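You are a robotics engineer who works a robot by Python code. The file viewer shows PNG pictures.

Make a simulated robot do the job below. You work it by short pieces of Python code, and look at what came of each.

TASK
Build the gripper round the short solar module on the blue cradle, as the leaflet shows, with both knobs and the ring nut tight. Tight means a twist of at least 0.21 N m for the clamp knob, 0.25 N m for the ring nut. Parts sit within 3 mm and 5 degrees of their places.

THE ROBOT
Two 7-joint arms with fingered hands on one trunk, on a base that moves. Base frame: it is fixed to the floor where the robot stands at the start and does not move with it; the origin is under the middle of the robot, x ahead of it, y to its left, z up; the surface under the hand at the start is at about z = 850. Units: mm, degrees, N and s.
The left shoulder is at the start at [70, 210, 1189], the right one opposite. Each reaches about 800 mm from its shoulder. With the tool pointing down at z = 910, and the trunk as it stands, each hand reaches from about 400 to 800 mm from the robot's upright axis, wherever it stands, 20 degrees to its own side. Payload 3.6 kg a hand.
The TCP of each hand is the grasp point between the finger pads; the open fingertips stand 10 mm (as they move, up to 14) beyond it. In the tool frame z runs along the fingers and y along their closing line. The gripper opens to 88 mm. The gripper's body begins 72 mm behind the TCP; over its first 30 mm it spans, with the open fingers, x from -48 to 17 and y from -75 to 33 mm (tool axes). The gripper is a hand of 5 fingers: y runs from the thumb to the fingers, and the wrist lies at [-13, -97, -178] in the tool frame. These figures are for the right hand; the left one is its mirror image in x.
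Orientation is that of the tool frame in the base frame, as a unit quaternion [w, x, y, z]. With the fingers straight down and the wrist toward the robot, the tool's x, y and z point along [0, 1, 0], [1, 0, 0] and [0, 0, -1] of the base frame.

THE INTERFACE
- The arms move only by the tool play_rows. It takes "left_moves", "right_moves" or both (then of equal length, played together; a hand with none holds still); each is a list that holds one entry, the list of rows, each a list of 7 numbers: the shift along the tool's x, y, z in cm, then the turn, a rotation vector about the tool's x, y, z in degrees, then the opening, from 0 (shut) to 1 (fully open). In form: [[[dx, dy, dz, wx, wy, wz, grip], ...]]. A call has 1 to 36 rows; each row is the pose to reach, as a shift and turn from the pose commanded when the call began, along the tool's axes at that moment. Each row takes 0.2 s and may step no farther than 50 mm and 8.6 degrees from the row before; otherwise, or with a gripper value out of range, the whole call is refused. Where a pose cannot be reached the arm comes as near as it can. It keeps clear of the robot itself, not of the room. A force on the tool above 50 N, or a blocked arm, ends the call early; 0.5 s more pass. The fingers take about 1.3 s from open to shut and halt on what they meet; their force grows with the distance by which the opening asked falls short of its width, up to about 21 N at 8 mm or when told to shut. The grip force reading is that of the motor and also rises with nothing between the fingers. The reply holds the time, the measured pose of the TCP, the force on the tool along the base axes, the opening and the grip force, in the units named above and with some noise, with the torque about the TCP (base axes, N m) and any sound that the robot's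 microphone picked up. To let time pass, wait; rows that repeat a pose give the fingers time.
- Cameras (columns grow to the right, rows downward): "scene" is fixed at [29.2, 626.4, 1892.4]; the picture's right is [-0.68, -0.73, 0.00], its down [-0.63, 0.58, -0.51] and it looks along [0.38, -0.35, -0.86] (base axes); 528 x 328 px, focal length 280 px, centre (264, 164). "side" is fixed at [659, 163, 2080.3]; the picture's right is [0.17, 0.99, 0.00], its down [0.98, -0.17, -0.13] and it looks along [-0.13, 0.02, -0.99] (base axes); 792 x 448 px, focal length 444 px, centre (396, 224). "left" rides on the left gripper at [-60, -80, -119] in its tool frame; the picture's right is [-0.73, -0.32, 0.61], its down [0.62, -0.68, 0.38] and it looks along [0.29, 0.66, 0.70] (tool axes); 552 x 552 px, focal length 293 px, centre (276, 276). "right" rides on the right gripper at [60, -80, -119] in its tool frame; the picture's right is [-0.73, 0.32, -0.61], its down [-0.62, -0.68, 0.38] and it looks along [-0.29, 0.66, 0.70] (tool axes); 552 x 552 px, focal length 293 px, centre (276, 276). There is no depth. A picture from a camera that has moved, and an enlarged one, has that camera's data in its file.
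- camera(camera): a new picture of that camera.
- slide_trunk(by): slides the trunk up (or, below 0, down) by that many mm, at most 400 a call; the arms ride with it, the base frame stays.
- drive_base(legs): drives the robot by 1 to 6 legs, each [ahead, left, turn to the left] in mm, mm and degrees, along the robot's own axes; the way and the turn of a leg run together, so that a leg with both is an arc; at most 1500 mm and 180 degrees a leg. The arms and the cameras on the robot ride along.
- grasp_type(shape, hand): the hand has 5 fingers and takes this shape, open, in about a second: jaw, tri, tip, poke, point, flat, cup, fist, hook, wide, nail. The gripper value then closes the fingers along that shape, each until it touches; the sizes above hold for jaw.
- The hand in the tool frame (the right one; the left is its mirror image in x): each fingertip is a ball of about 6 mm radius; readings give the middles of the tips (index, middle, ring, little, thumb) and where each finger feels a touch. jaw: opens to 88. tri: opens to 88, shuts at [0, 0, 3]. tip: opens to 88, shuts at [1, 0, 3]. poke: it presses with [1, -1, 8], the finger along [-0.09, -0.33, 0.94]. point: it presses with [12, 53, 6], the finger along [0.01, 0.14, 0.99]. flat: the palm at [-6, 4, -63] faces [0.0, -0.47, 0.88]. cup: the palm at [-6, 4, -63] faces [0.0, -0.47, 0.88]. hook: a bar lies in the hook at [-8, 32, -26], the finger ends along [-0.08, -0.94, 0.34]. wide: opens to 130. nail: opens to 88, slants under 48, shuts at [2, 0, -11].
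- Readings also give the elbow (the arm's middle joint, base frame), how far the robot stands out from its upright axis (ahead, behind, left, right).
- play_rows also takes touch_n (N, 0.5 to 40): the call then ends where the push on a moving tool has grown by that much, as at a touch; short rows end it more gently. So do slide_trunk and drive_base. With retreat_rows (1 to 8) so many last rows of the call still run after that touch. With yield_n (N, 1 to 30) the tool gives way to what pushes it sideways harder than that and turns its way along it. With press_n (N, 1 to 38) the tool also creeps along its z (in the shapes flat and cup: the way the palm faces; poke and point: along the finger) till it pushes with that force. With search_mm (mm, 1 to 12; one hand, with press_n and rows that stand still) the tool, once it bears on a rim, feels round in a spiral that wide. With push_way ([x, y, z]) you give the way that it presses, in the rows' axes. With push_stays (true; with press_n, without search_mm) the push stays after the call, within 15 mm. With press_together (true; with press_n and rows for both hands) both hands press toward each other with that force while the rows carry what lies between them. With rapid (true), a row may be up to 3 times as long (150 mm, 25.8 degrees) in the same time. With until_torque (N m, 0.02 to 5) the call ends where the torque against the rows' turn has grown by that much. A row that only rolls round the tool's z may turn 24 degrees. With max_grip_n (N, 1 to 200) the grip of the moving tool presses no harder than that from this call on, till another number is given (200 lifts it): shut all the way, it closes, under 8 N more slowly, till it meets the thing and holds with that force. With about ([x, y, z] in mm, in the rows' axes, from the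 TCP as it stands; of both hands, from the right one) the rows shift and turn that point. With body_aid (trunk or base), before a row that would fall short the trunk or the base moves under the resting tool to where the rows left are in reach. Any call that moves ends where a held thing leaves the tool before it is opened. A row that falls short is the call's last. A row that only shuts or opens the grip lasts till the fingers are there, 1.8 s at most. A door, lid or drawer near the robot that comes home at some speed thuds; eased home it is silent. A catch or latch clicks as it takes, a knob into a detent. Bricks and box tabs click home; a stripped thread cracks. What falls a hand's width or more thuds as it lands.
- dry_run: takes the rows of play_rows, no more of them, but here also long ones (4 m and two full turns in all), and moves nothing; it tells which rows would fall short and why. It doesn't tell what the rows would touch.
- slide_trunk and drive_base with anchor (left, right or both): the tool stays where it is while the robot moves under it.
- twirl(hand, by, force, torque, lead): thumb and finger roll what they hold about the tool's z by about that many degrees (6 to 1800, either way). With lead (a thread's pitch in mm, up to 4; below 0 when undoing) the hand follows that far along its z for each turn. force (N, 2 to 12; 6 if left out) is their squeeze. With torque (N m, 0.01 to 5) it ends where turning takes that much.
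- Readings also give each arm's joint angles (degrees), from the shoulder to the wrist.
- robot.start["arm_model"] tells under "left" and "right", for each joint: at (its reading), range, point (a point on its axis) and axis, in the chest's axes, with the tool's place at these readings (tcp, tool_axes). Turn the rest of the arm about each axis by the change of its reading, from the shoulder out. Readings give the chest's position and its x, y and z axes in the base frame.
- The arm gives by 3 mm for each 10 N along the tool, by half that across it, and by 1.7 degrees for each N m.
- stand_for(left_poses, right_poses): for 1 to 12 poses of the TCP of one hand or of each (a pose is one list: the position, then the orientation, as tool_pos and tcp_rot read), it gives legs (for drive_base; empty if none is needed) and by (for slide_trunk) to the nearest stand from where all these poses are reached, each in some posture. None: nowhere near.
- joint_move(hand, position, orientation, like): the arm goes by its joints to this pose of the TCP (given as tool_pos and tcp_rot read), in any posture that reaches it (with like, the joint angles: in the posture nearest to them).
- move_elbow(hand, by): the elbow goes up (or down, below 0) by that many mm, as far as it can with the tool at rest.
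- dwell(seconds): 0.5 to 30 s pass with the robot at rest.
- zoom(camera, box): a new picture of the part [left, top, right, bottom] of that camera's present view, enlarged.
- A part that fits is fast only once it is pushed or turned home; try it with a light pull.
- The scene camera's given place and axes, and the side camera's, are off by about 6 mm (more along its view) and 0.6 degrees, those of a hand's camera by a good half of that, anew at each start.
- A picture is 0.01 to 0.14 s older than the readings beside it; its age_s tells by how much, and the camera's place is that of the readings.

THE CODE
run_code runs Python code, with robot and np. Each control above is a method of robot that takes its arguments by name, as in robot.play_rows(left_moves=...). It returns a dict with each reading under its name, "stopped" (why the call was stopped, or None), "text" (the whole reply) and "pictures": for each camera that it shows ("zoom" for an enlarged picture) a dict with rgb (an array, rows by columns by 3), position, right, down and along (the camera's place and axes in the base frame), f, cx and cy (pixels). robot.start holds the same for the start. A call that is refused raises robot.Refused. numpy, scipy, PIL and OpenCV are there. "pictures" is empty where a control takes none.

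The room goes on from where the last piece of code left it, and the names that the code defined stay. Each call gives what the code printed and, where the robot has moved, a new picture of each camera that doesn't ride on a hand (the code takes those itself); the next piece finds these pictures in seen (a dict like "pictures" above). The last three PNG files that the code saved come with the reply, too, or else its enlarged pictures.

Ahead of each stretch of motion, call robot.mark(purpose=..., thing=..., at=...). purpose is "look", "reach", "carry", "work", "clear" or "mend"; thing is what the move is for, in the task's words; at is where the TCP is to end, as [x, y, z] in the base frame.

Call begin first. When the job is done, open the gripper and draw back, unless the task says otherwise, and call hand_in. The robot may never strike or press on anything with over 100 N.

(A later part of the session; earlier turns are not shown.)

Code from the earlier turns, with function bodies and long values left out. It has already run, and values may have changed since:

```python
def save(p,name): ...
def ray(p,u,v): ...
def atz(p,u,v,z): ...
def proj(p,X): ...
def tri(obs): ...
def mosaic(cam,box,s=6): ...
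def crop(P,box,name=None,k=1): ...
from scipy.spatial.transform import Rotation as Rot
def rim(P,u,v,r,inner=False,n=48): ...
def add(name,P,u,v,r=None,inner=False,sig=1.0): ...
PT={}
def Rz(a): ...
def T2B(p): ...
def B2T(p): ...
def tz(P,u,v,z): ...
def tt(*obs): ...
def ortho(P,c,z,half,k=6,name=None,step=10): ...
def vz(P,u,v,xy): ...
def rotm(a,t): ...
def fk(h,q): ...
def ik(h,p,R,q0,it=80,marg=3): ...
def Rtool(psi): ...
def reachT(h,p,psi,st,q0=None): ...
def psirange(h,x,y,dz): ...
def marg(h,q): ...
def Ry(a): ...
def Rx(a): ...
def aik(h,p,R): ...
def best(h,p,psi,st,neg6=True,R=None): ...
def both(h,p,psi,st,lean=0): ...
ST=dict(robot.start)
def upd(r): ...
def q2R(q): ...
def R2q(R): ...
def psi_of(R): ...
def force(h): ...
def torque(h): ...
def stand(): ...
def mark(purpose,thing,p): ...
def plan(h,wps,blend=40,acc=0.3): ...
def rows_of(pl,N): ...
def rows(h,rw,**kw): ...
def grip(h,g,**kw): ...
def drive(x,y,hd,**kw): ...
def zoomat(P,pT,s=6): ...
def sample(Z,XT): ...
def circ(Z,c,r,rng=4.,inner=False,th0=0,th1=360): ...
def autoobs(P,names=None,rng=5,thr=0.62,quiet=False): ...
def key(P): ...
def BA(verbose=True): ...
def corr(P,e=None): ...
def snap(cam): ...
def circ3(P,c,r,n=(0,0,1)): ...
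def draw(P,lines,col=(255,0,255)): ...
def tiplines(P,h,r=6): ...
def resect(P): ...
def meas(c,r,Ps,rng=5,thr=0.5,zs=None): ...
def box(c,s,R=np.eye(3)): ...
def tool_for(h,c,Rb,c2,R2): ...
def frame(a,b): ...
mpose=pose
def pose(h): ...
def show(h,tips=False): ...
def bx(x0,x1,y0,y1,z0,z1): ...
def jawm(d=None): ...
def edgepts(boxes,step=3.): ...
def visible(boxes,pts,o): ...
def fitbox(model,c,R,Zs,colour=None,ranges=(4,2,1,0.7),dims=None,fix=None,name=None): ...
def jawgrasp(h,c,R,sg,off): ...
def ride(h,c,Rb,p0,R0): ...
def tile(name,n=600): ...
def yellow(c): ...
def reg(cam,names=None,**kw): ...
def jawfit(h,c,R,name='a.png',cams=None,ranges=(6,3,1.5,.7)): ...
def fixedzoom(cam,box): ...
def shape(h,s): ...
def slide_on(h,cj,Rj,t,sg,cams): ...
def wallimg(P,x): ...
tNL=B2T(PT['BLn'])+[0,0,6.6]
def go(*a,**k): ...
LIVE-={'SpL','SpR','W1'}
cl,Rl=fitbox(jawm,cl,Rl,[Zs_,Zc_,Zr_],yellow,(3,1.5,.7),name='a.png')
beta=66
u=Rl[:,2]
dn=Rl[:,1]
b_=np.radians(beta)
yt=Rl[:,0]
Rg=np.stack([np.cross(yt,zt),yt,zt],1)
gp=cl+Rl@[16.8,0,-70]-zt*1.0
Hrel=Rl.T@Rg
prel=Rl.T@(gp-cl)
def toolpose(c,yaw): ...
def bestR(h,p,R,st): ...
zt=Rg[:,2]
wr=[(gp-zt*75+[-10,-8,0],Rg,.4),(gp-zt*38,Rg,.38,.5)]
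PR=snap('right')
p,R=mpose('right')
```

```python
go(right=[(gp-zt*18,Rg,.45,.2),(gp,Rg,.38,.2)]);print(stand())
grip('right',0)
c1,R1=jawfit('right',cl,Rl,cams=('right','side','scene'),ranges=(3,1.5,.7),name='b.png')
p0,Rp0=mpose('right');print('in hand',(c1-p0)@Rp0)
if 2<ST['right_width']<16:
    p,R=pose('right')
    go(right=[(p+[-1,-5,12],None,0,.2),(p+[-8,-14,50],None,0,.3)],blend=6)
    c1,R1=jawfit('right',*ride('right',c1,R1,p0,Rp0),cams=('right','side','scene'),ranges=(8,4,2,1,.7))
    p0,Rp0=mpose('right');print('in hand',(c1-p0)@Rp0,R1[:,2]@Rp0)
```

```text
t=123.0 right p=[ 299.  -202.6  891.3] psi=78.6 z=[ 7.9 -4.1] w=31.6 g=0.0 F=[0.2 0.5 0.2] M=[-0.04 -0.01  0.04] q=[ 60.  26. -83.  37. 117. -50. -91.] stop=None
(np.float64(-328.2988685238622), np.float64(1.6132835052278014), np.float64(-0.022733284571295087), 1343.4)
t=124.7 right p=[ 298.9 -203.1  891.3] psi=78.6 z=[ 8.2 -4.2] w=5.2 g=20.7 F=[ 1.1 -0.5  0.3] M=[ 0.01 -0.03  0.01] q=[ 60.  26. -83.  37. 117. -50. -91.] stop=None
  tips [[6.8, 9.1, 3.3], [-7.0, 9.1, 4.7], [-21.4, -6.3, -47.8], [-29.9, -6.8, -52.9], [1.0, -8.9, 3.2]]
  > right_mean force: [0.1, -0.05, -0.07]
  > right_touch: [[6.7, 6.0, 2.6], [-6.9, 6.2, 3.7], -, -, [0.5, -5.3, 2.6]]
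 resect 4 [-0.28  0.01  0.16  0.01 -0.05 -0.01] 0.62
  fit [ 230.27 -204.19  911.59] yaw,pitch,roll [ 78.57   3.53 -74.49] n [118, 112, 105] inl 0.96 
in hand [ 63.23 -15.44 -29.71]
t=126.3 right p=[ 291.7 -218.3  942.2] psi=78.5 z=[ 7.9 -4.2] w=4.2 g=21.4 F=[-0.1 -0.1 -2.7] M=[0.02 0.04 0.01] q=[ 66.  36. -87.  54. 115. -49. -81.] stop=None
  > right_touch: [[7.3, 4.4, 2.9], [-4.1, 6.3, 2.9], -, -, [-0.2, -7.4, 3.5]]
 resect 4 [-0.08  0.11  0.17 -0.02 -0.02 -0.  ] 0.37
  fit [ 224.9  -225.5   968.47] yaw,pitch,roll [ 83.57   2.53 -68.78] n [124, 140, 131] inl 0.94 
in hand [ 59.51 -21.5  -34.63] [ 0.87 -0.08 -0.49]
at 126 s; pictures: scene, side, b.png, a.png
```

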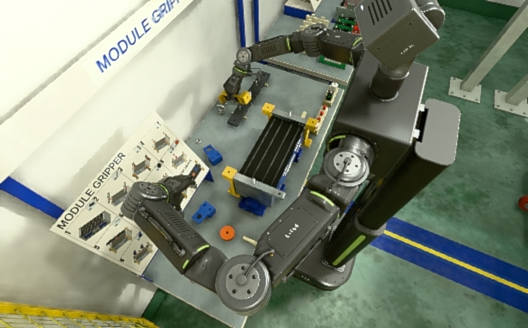

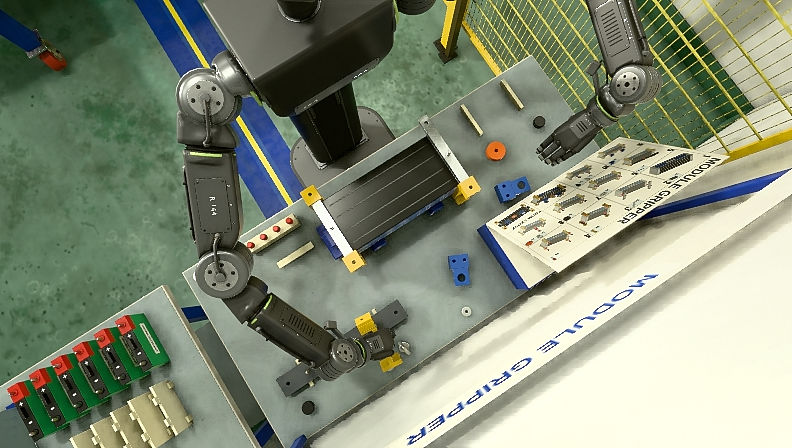

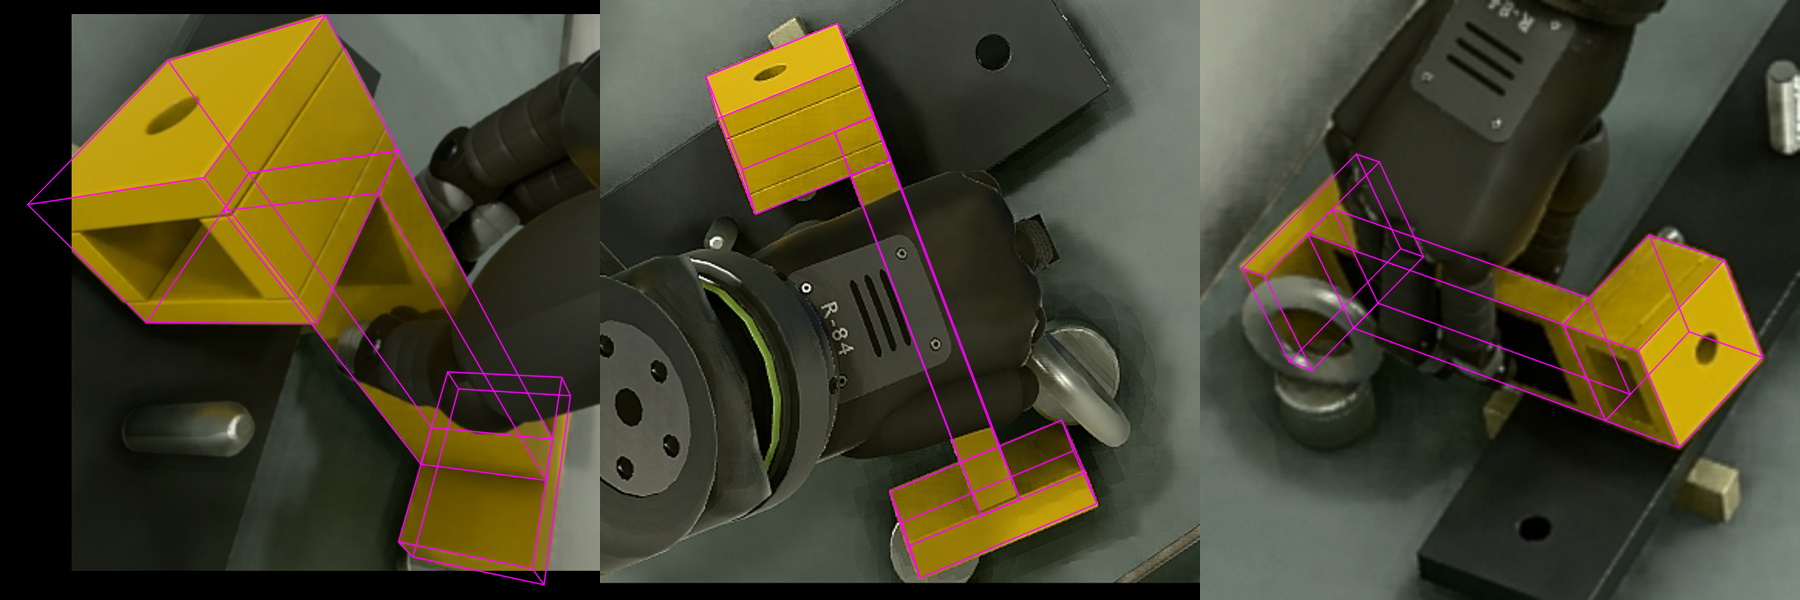

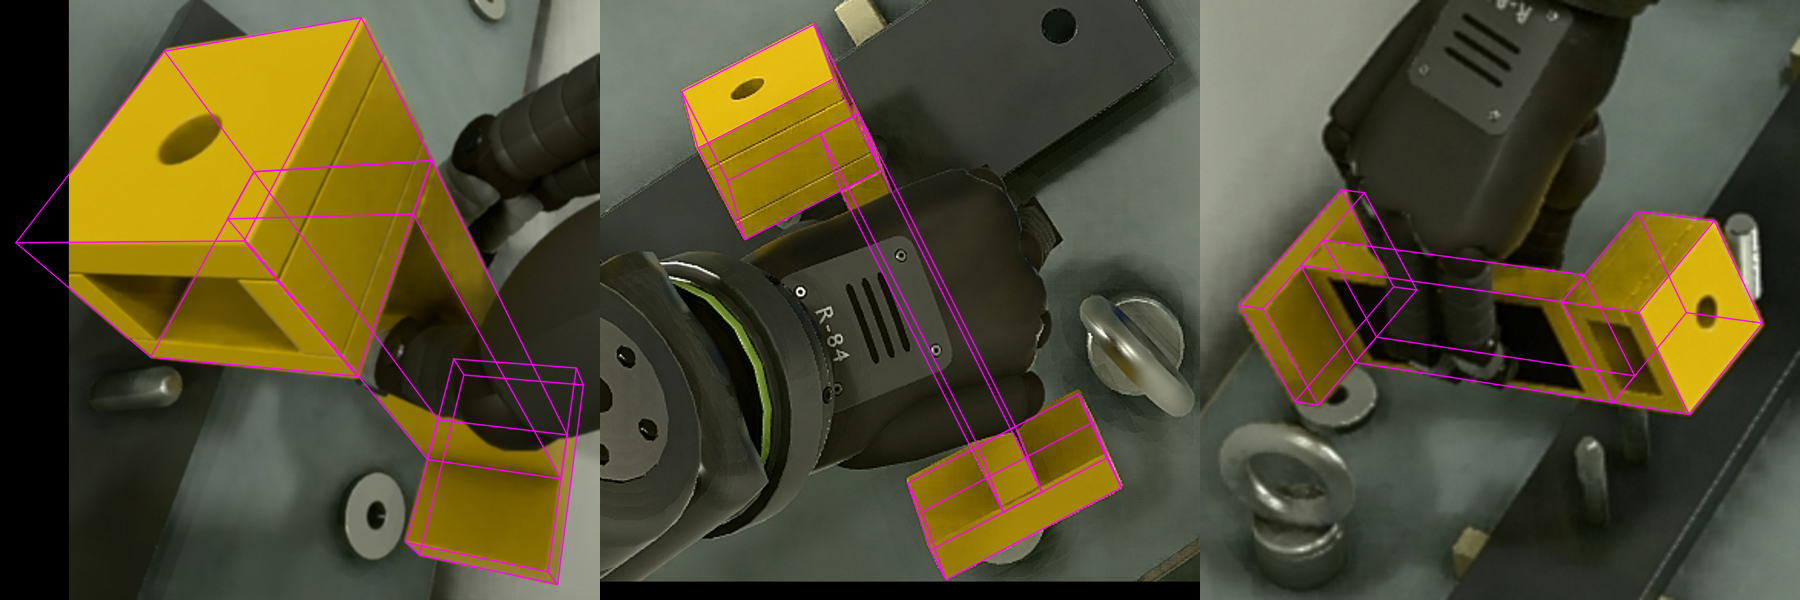

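```python
cS=np.array([100,-335,995.5]);yawS=-30
pt,Rt=tool_for('right',c1,R1,cS+[122,0,62],Rz(yawS));print(pt,Rt.T,'wrist',pt+Rt@[-13,-97,-178])
p,R=pose('right')
from scipy.spatial.transform import Slerp
def mid(Ra,Rb,t): return Slerp([0,1],Rot.from_matrix([Ra,Rb]))(t).as_matrix()
wr=[(p+[-15,-30,45],mid(R,Rt,.2),0,.7),(pt,Rt,0,.7)]
go(right=wr,dry=True)
mark('mend','jaw',pt-[122,0,62])
go(right=wr)
c1,R1=jawfit('right',*ride('right',c1,R1,p0,Rp0),cams=('right','side','scene'),ranges=(12,8,4,2,1,.7))
p0,Rp0=mpose('right');print('in hand',(c1-p0)@Rp0,R1[:,2]@Rp0)
```

```text
[ 237.27 -343.3   987.05] [[ 0.32  0.38  0.87]
 [ 0.85 -0.52 -0.08]
 [ 0.42  0.76 -0.49]] wrist [  75.61 -432.7  1071.53]
26 rows: every row is in reach
right fingertips at the last pose, as now bent (base frame): [[802.0, -28.0, 992.0], [801.0, -34.0, 981.0], [780.0, -90.0, 996.0], [777.0, -98.0, 990.0], [783.0, -29.0, 986.0]]
t=132.7 right p=[ 237.  -343.6  986.2] psi=-31.6 z=[24.1 43.5] w=4.8 g=20.8 F=[-0.   0.7 -3. ] M=[-0.02 -0.01 -0.01] q=[ 19.  65. -46.  86. 141.  -3.  -2.] stop=None
  > right_touch: [[6.8, 4.1, 1.9], [-7.2, 5.4, 2.3], -, -, [-1.0, -6.8, 3.8]]
 resect 1 [ 0.22  0.21  0.08 -0.03  0.05 -0.05] 0.13
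  fit [ 223.64 -336.1  1055.06] yaw,pitch,roll [-31.33   1.96  -0.51] n [119, 143, 158] inl 0.99 
in hand [ 58.17 -20.83 -34.03] [ 0.87 -0.05 -0.49]
at 133 s; pictures: scene, side, a.png
```

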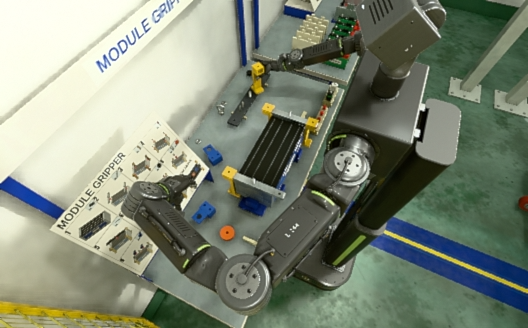

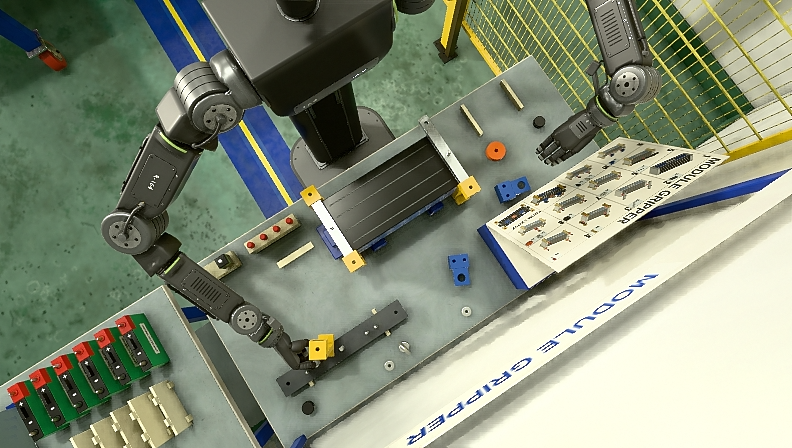

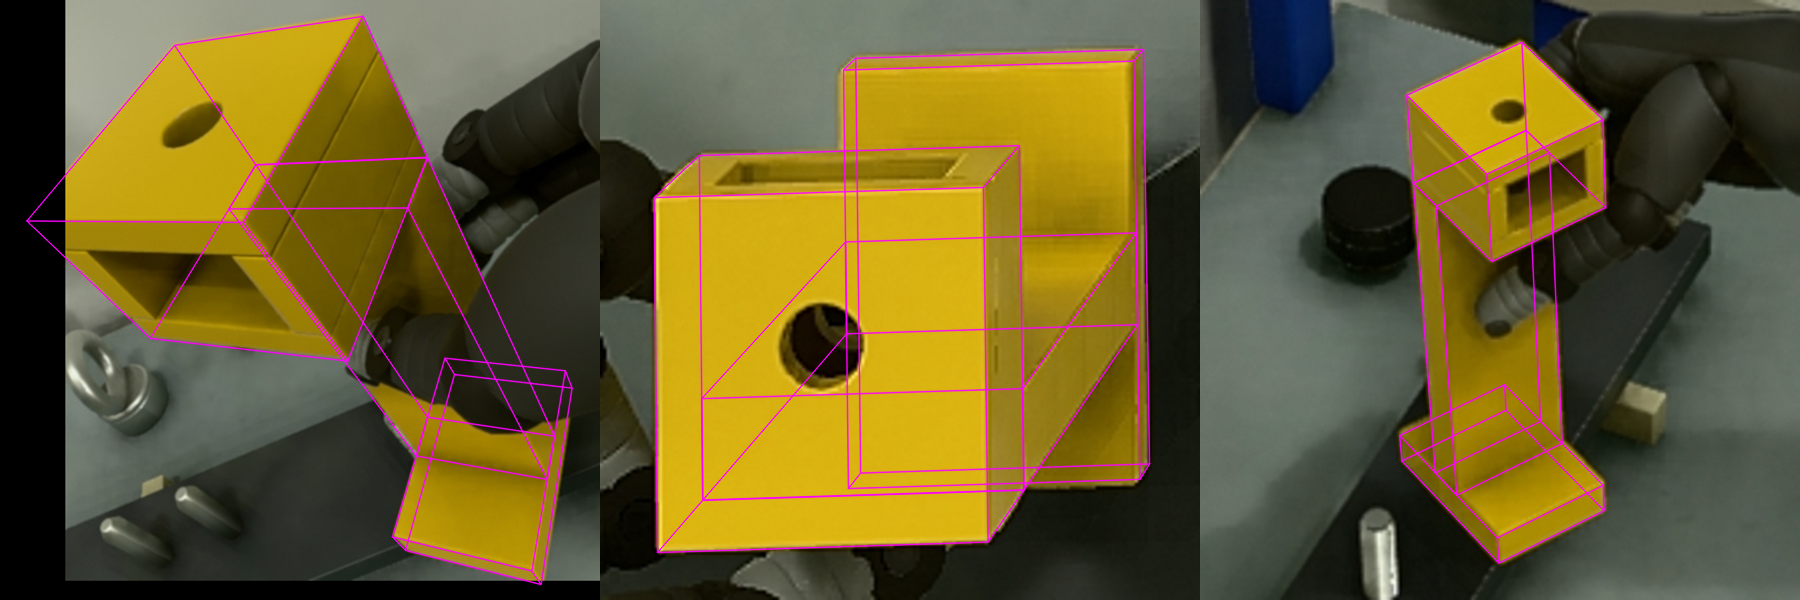

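```python
drive(-452,0,0);show('right')
assert ST['right_width']>2
c1,R1=jawfit('right',*ride('right',c1,R1,p0,Rp0),cams=('right','side','scene'),ranges=(5,2,1,.7))
p0,Rp0=mpose('right');print('in hand',(c1-p0)@Rp0,R1[:,2]@Rp0)
cS=np.array([c1[0],c1[1],995.5]);yawS=np.degrees(np.arctan2(R1[1,0],R1[0,0]))
pt,Rt=tool_for('right',c1,R1,cS,Rz(yawS))
go(right=[(pt+[0,0,9],Rt,0,.5)])
c1,R1=jawfit('right',*ride('right',c1,R1,p0,Rp0),cams=('right','side','scene'),ranges=(4,2,1,.7))
p0,Rp0=mpose('right')
pt,Rt=tool_for('right',c1,R1,[c1[0],c1[1],995.5],Rz(yawS))
go(right=[(pt+[0,0,-2],Rt,0,.06)],touch_n=3.5)
c1,R1=jawfit('right',*ride('right',c1,R1,p0,Rp0),cams=('right','side','scene'),ranges=(4,2,1,.7))
```

```text
stand [-443.    -0.6    0.1 1342.4] None
t=134.8 right p=[ 112.6 -343.5  986.6] psi=-31.5 z=[23.9 43.6] w=5.3 g=20.6 F=[-0.5  0.1 -2.3] M=[-0.02  0.01  0.02] q=[ 19.  65. -47.  86. 141.  -3.  -1.] stop=None
  > right_touch: [[6.0, 4.4, 2.0], [-7.1, 5.0, 2.4], -, -, [0.5, -7.1, 2.9]]
 resect 1 [ 0.17  0.09  0.1  -0.02  0.06 -0.02] 0.1
  fit [ 102.42 -336.91 1055.97] yaw,pitch,roll [-33.79   3.78  -1.2 ] n [124, 150, 158] inl 0.94 
in hand [ 59.22 -17.87 -33.67] [ 0.88 -0.02 -0.48]
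t=136.1 right p=[ 116.2 -346.6  937.2] psi=-31.7 z=[26. 43.] w=5.4 g=20.8 F=[ 0.1 -0.1 -3.2] M=[-0.02  0.03  0.01] q=[  9.  49. -27.  74. 136. -12. -16.] stop=None
  > right_touch: [[5.9, 5.7, 3.2], [-7.2, 4.8, 2.6], -, -, [0.0, -6.6, 4.1]]
 resect 1 [ 0.34  0.26  0.23 -0.05  0.11 -0.06] 0.22
  fit [ 101.97 -338.02 1005.29] yaw,pitch,roll [-34.48   0.91   0.12] n [116, 138, 159] inl 0.98 
t=138.1 right p=[ 117.2 -346.8  925.8] psi=-31.1 z=[26.  42.9] w=4.8 g=20.9 F=[ 0.4 -0.3 -0.5] M=[-0.05 -0.03  0.  ] q=[  8.  46. -24.  71. 135. -15. -19.] stop=stopped in row 5 (right hand): the force on the tool changed by as much as was asked; the commanded pose now lies on the row's line, as far along as the tool got
  > right_touch: [[6.7, 5.8, 3.1], [-6.6, 5.1, 3.2], -, -, [0.0, -6.8, 2.7]]
  > stopped in row 5 (right hand): the force on the tool changed by as much as was asked; the commanded pose now lies on the row's line, as far along as the tool got
 resect 1 [ 0.13  0.31  0.05 -0.06  0.04 -0.06] 0.16
  fit [ 101.94 -337.98  995.45] yaw,pitch,roll [-33.92  -0.09   0.05] n [109, 139, 159] inl 0.9
at 138 s; pictures: scene, side, a.png
```

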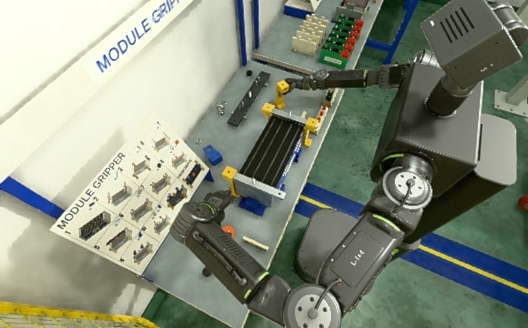

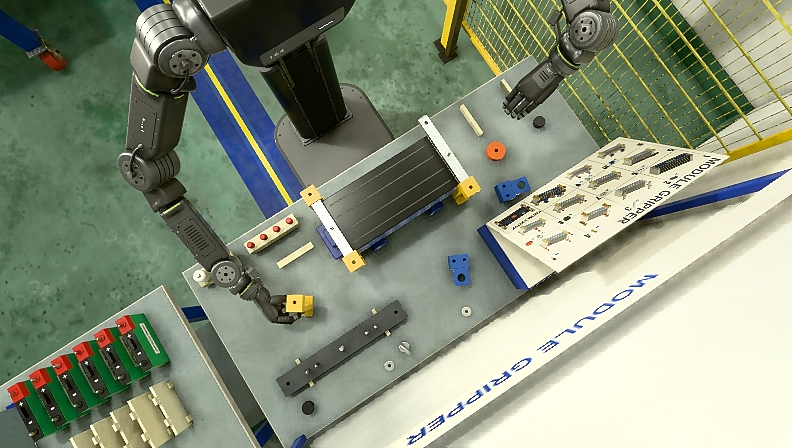

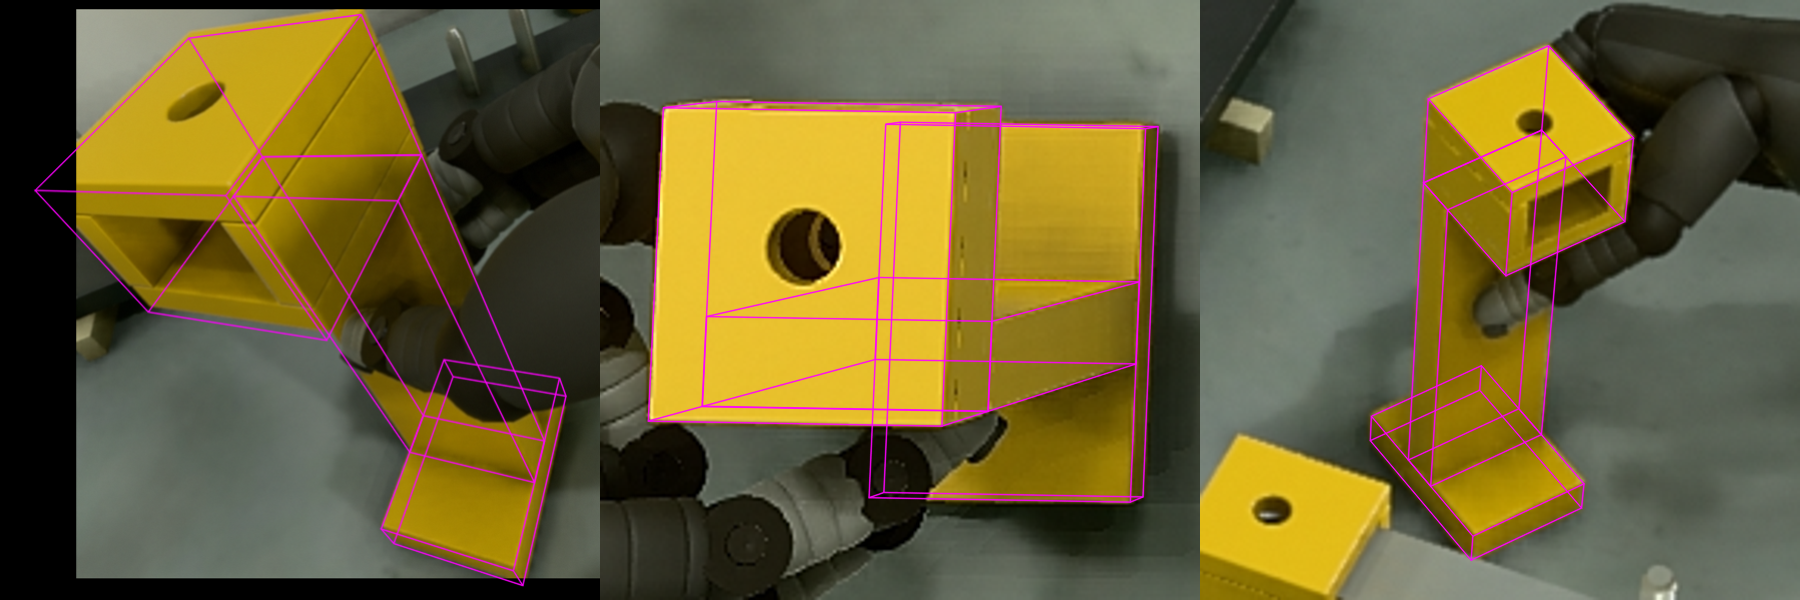

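```python
grip('right',.42)
c1,R1=jawfit('right',c1,R1,cams=('right','side','scene'),ranges=(3,1.5,.7))
yawS=np.degrees(np.arctan2(R1[1,0],R1[0,0]));R1=Rz(yawS)
g4=c1+R1@[9.5,0,0];g4[2]=993.3;ps4=yawS+90
p,R=pose('right');back=-R1[:,1];Rt=Rtool(ps4)
wr=[(p+back*55+[0,0,22],None,.45,.6),(p+back*70+[0,0,115],mid(R,Rt,.55),.6),(g4+[0,0,45],Rt,.62),(g4+[0,0,20],Rt,.6,.4)]
go(right=wr,dry=True,blend=[20,40,12])
mark('mend','jaw',g4)
go(right=wr,blend=[20,40,12])
c1,R1=jawfit('right',c1,R1,cams=('right','side','scene'),ranges=(3,1.5,.7))
p,R=mpose('right');print((c1-p)@R,pose('right')[0],ST['right_fingertips'])
```

```text
t=139.8 right p=[ 116.6 -347.   927.5] psi=-31.1 z=[26.  42.9] w=37.4 g=0.1 F=[0.6 0.1 0.1] M=[-0.   -0.05  0.  ] q=[  8.  46. -24.  71. 135. -15. -19.] stop=None
  tips [[7.1, 24.2, 2.9], [-6.9, 23.5, 2.2], [-21.5, -5.8, -46.8], [-30.6, -7.3, -52.3], [-0.5, -25.5, 3.1]]
  > right_mean force: [0.29, -0.31, 0.23]
 resect 1 [ 0.44  0.33  0.31 -0.06  0.15 -0.08] 0.27
  fit [ 101.88 -337.37  996.38] yaw,pitch,roll [-34.09   0.     0.1 ] n [103, 140, 153] inl 0.99 
19 rows: every row is in reach
right fingertips at the last pose, as now bent (base frame): [[673.0, -57.0, 1010.0], [686.0, -60.0, 1010.0], [694.0, -92.0, 1060.0], [704.0, -95.0, 1065.0], [670.0, -107.0, 1010.0]]
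t=144.1 right p=[ 110.  -343.7 1012.7] psi=55.7 z=[-0.1  0.2] w=53.6 g=0.1 F=[-0.2  0.1  0.5] M=[0.03 0.01 0.01] q=[ 41.  54. -40.  74.  92. -66. -54.] stop=None
 resect 2 [ 0.17  0.14  0.14 -0.04  0.04  0.01] 0.32
  fit [ 101.91 -337.69  995.6 ] yaw,pitch,roll [-34.27  -0.07   0.01] n [143, 87, 154] inl 0.98 
[10.01  0.34 17.14] [ 109.78 -342.92 1013.16] [[6.9, 31.8, 3.3], [-7.3, 33.5, 2.8], [-21.5, -5.8, -46.8], [-30.6, -7.3, -52.3], [0.1, -34.0, 2.8]]
at 144 s; pictures: scene, side, a.png
```

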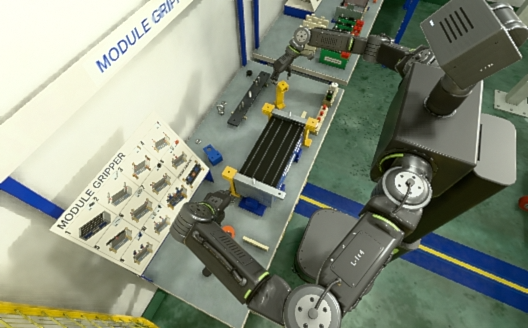

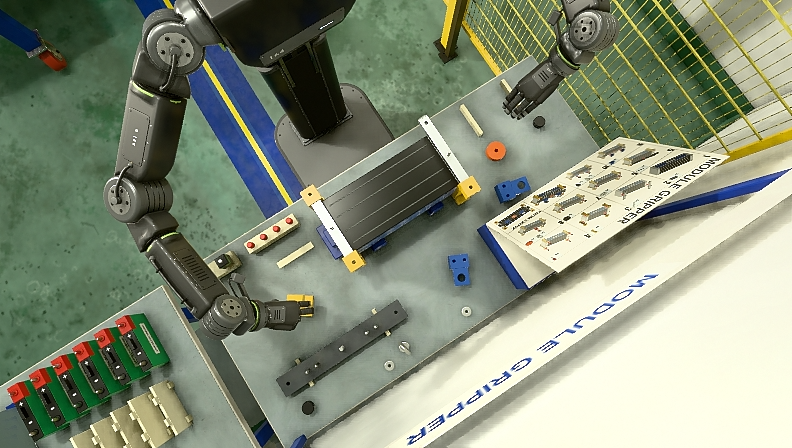

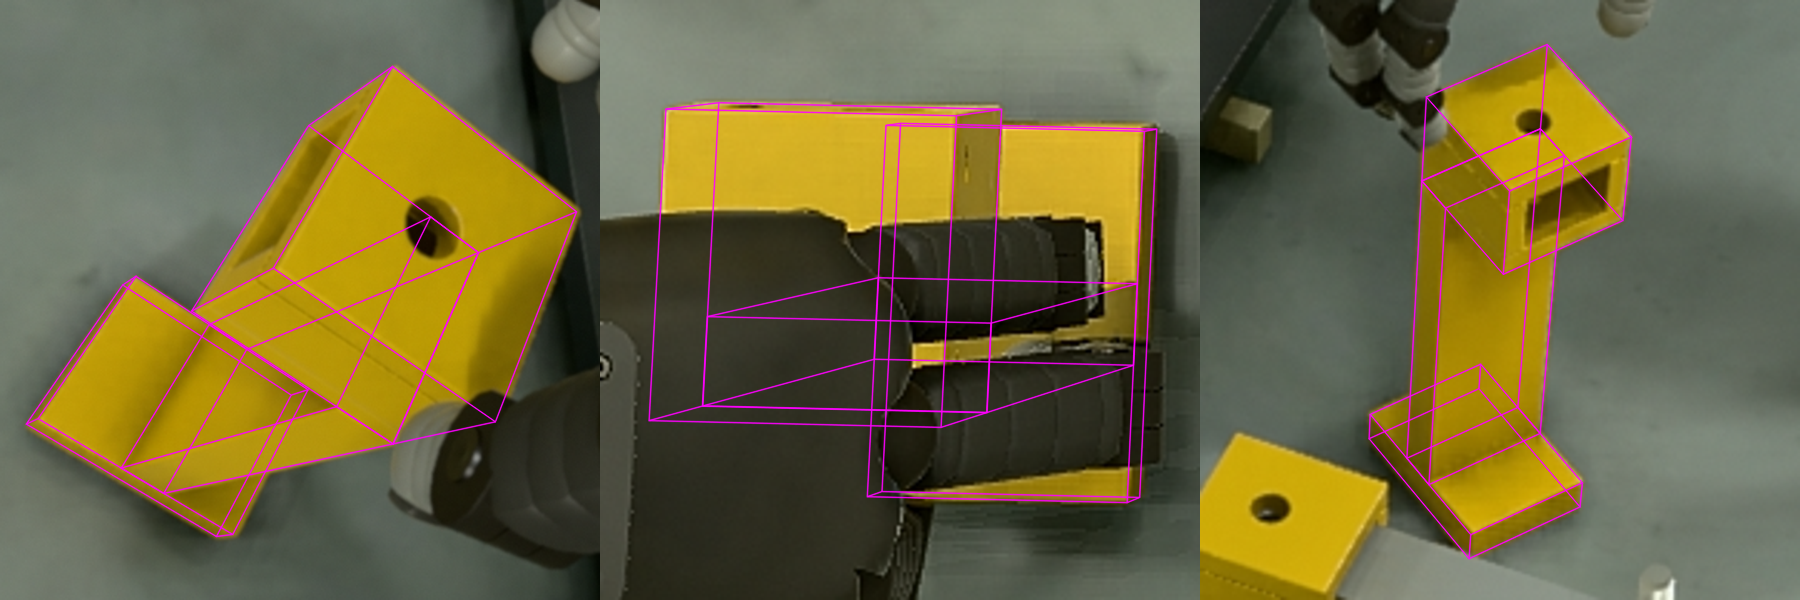

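```python
go(right=[(g4+[0,0,0.2],ps4,.56,.2)])
grip('right',0)
def inhand(h,c):
    P=snap(h);C=corr(P);Rc=np.stack([C['right'],C['down'],C['along']],1);return (T2B(c)-C['position'])@Rc
cj,Rj=jawfit('right',c1,R1,cams=('right','side','scene'),ranges=(3,1.5,.7),name='b.png')
p0,Rp0=mpose('right');print('in hand',(cj-p0)@Rp0,inhand('right',cj))
p,R=pose('right')
mark('carry','jaw',tNL+[9,0,-2])
go(right=[(p+[0,0,16],None,0,.3)])
cj,Rj=jawfit('right',*ride('right',cj,Rj,p0,Rp0),cams=('right','side','scene'),ranges=(5,2,1,.7))
p0,Rp0=mpose('right');print('in hand',(cj-p0)@Rp0,inhand('right',cj))
```

```text
t=145.1 right p=[ 110.4 -341.2  993.8] psi=55.7 z=[-0.1  0.2] w=49.5 g=0.0 F=[-0.1 -0.3  0.3] M=[-0.01  0.   -0.01] q=[ 40.  52. -40.  72.  92. -64. -56.] stop=None
t=146.8 right p=[ 110.2 -341.2  993.5] psi=55.7 z=[-0.2  0.3] w=29.3 g=21.3 F=[-0.3  0.   0.4] M=[0.03 0.02 0.02] q=[ 40.  52. -40.  72.  92. -64. -56.] stop=None
  tips [[7.0, 21.2, 3.4], [-7.2, 20.8, 2.3], [-20.7, -6.0, -50.7], [-30.3, -6.0, -55.9], [0.3, -24.3, 1.3]]
  > right_mean force: [0.16, -0.04, 0.0]
  > right_touch: [[6.2, 17.9, 3.3], [-7.1, 17.9, 2.9], -, -, [0.1, -20.3, 2.4]]
 resect 2 [-0.24  0.14  0.19 -0.05 -0.05 -0.05] 0.45
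  fit [ 101.95 -337.54  995.37] yaw,pitch,roll [-34.54  -0.07   0.01] n [140, 90, 152] inl 0.96 
in hand [ 8.88 -1.67 -1.81] [ -6.24  24.54 147.1 ]
t=147.8 right p=[ 110.  -343.3 1008.9] psi=55.7 z=[-0.2  0.3] w=29.0 g=20.7 F=[ 0.4  0.  -3.8] M=[-0.03 -0.01  0.02] q=[ 41.  54. -41.  74.  92. -65. -55.] stop=None
  > right_touch: [[6.9, 17.1, 3.9], [-6.7, 17.7, 3.0], -, -, [0.8, -20.0, 1.9]]
 resect 2 [-0.   -0.03  0.1   0.01 -0.   -0.01] 0.37
  fit [ 101.53 -338.47 1010.53] yaw,pitch,roll [-34.3    1.58   0.01] n [140, 104, 151] inl 0.95 
in hand [ 9.71 -0.73 -1.57] [ -5.87  24.4  147.26]
at 148 s; pictures: scene, side, b.png, a.png
```

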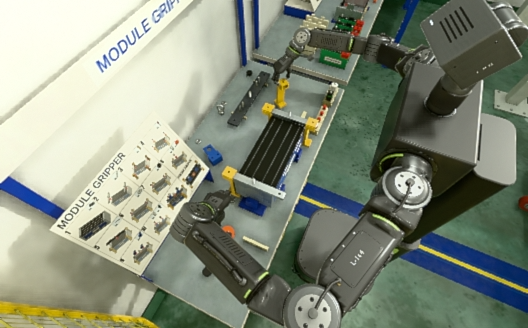

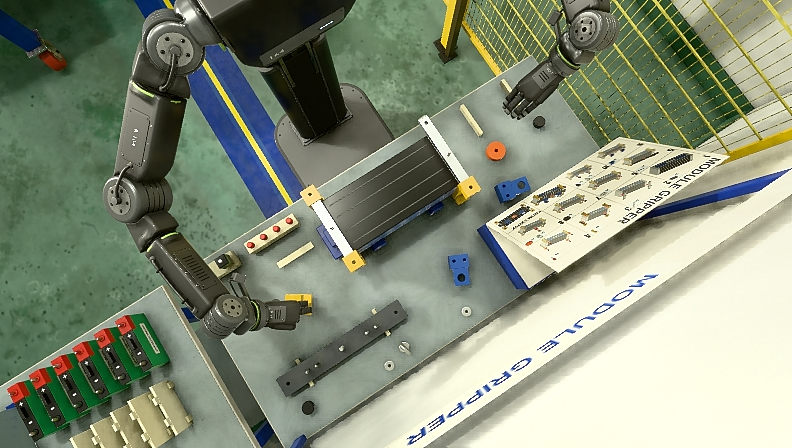

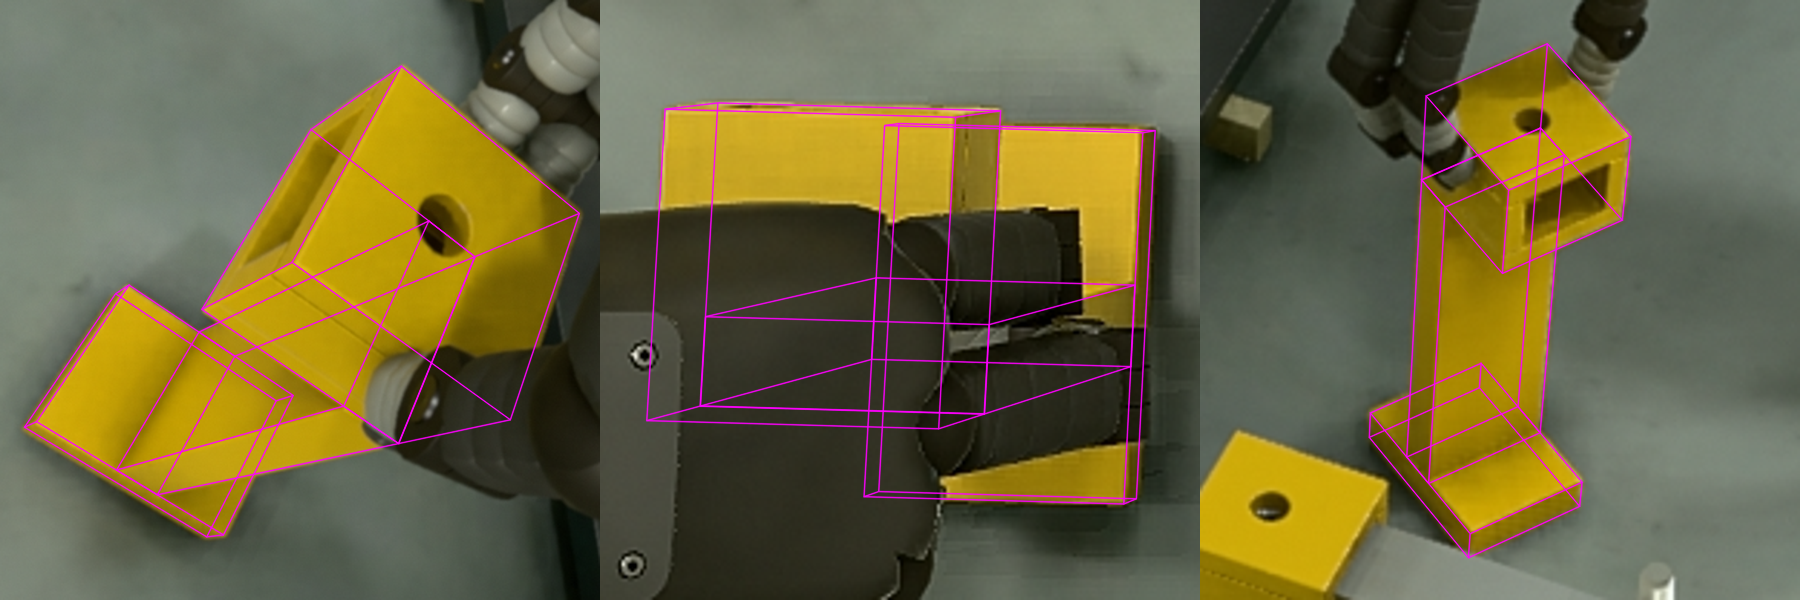

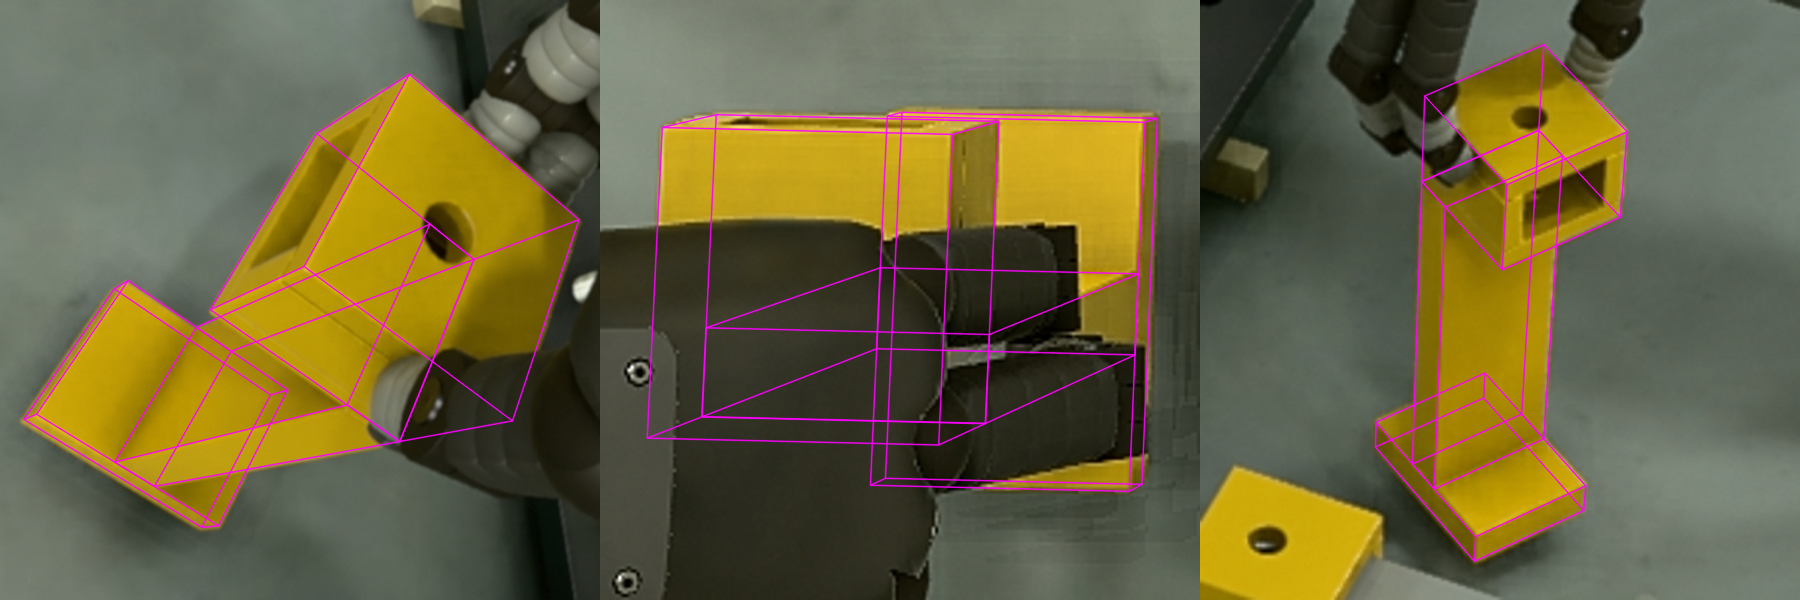

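```python
PS=snap('side');PC=snap('scene');PL=reg('left')
tNL=meas(B2T(PT['BLn']),4.8,[PS,PC,PL])+[0,0,6.6]
pt,Rt=tool_for('right',cj,Rj,tNL+[-51,0,0.5],np.eye(3));print(pt,psi_of(Rt))
wr=[((195,-230,1095),70,0,.8),((175,-70,1172),80,0,.8),((-150,85,1172),88,0,.8),((-146,125,1045),Rt,0,.7),(pt,Rt,0,.4)]
bl=[50,50,40,25]
go(right=wr,dry=True,blend=bl)
go(right=wr,blend=bl)
cams=('right','side','scene','left')
cj,Rj=jawfit('right',*ride('right',cj,Rj,p0,Rp0),cams=cams,ranges=(6,3,1.5,.7),name='b.png')
p,R=mpose('right');print('in hand',(cj-p)@R,inhand('right',cj))
LIVE-={'BLn'}
if np.linalg.norm(cj-tNL-[-51,0,0])<6:
    cj,Rj=slide_on('right',cj,Rj,tNL,1,cams)
    cj,Rj=jawfit('right',cj,Rj,cams=cams,ranges=(3,1.5,.7));print(tNL)
```

```text
left B2a(0.2,-1.7 r4.3 q0.69) BLn(0.1,-1.5 r4.8 q1.00) Spacer(0.2,-1.5 r5.4 q1.00)
 resect 3 [ 0.25  0.33 -0.48 -0.1   0.06  0.01] 0.26
  meas [ -95.    170.41 1015.07]  side:(-95.1,170.4) r4.9 q1.00 scene:(-95.0,170.4) r4.4 q0.93 left:(-94.9,170.5) r4.8 q1.00
[-136.84  171.66 1021.23] 90.20652408842646
27 rows: every row is in reach
right fingertips at the last pose, as now bent (base frame): [[233.0, 312.0, 1018.0], [245.0, 318.0, 1019.0], [267.0, 298.0, 1076.0], [276.0, 303.0, 1081.0], [257.0, 274.0, 1020.0]]
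t=153.8 right p=[-138.4  174.4 1022.8] psi=90.3 z=[1.5 0. ] w=28.4 g=21.0 F=[-0.3 -0.9 -2.9] M=[-0.01 -0.01 -0.04] q=[ 66.   7. -95. 108.  54. -54.  15.] stop=None
  > right_touch: [[8.2, 18.0, 2.5], [-7.6, 19.3, 2.8], -, -, [-0.4, -20.3, 2.6]]
 resect 3 [ 0.13 -0.6   0.19  0.15  0.02 -0.06] 0.19
 resect 3 [ 0.22  0.21  0.68 -0.01 -0.01 -0.01] 0.56
  fit [-146.48  173.36 1023.53] yaw,pitch,roll [0.48 0.5  0.01] n [141, 89, 131, 128] inl 0.93 
in hand [ 8.06 -1.   -0.94] [ -5.82  24.23 146.66]
t=155.4 right p=[-130.5  168.8 1019.5] psi=89.8 z=[1.9 0.2] w=28.5 g=21.4 F=[ 0.4  0.3 -2.9] M=[ 0.01 -0.    0.02] q=[ 66.   8. -95. 108.  54. -54.  15.] stop=None
  > right_touch: [[8.2, 18.4, 3.4], [-7.8, 18.4, 3.4], -, -, [0.3, -19.8, 2.9]]
 resect 1 [-0.35 -0.53  0.35  0.14 -0.1  -0.01] 0.33
 resect 2 [ 0.04 -0.01  0.19 -0.01 -0.01 -0.05] 0.57
  fit [-139.23  168.7  1021.36] yaw,pitch,roll [-0.07  0.68  0.03] n [142, 94, 131, 132] inl 0.89 
mouth error [22.01  1.73  0.57]
t=158.0 right p=[ -86.4  169.2 1020. ] psi=89.8 z=[1.8 0.1] w=28.8 g=20.8 F=[-1.9  0.2 -0.6] M=[-0.02  0.04  0.04] q=[ 68.   8. -94. 100.  62. -50.   5.] stop=None
  > right_touch: [[6.0, 17.3, 3.5], [-8.3, 16.9, 2.9], -, -, [-0.4, -20.4, 1.5]]
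 resect 1 [ 0.63 -0.14 -0.05  0.03  0.13 -0.02] 0.35
 resect 2 [ 0.02 -0.    0.2  -0.01 -0.01 -0.05] 0.58
  fit [ -95.27  169.67 1022.47] yaw,pitch,roll [-1.08  0.27  0.04] n [129, 32, 123, 123] inl 0.92 
[ -95.    170.41 1021.67]
at 158 s; pictures: scene, side, b.png, a.png
```

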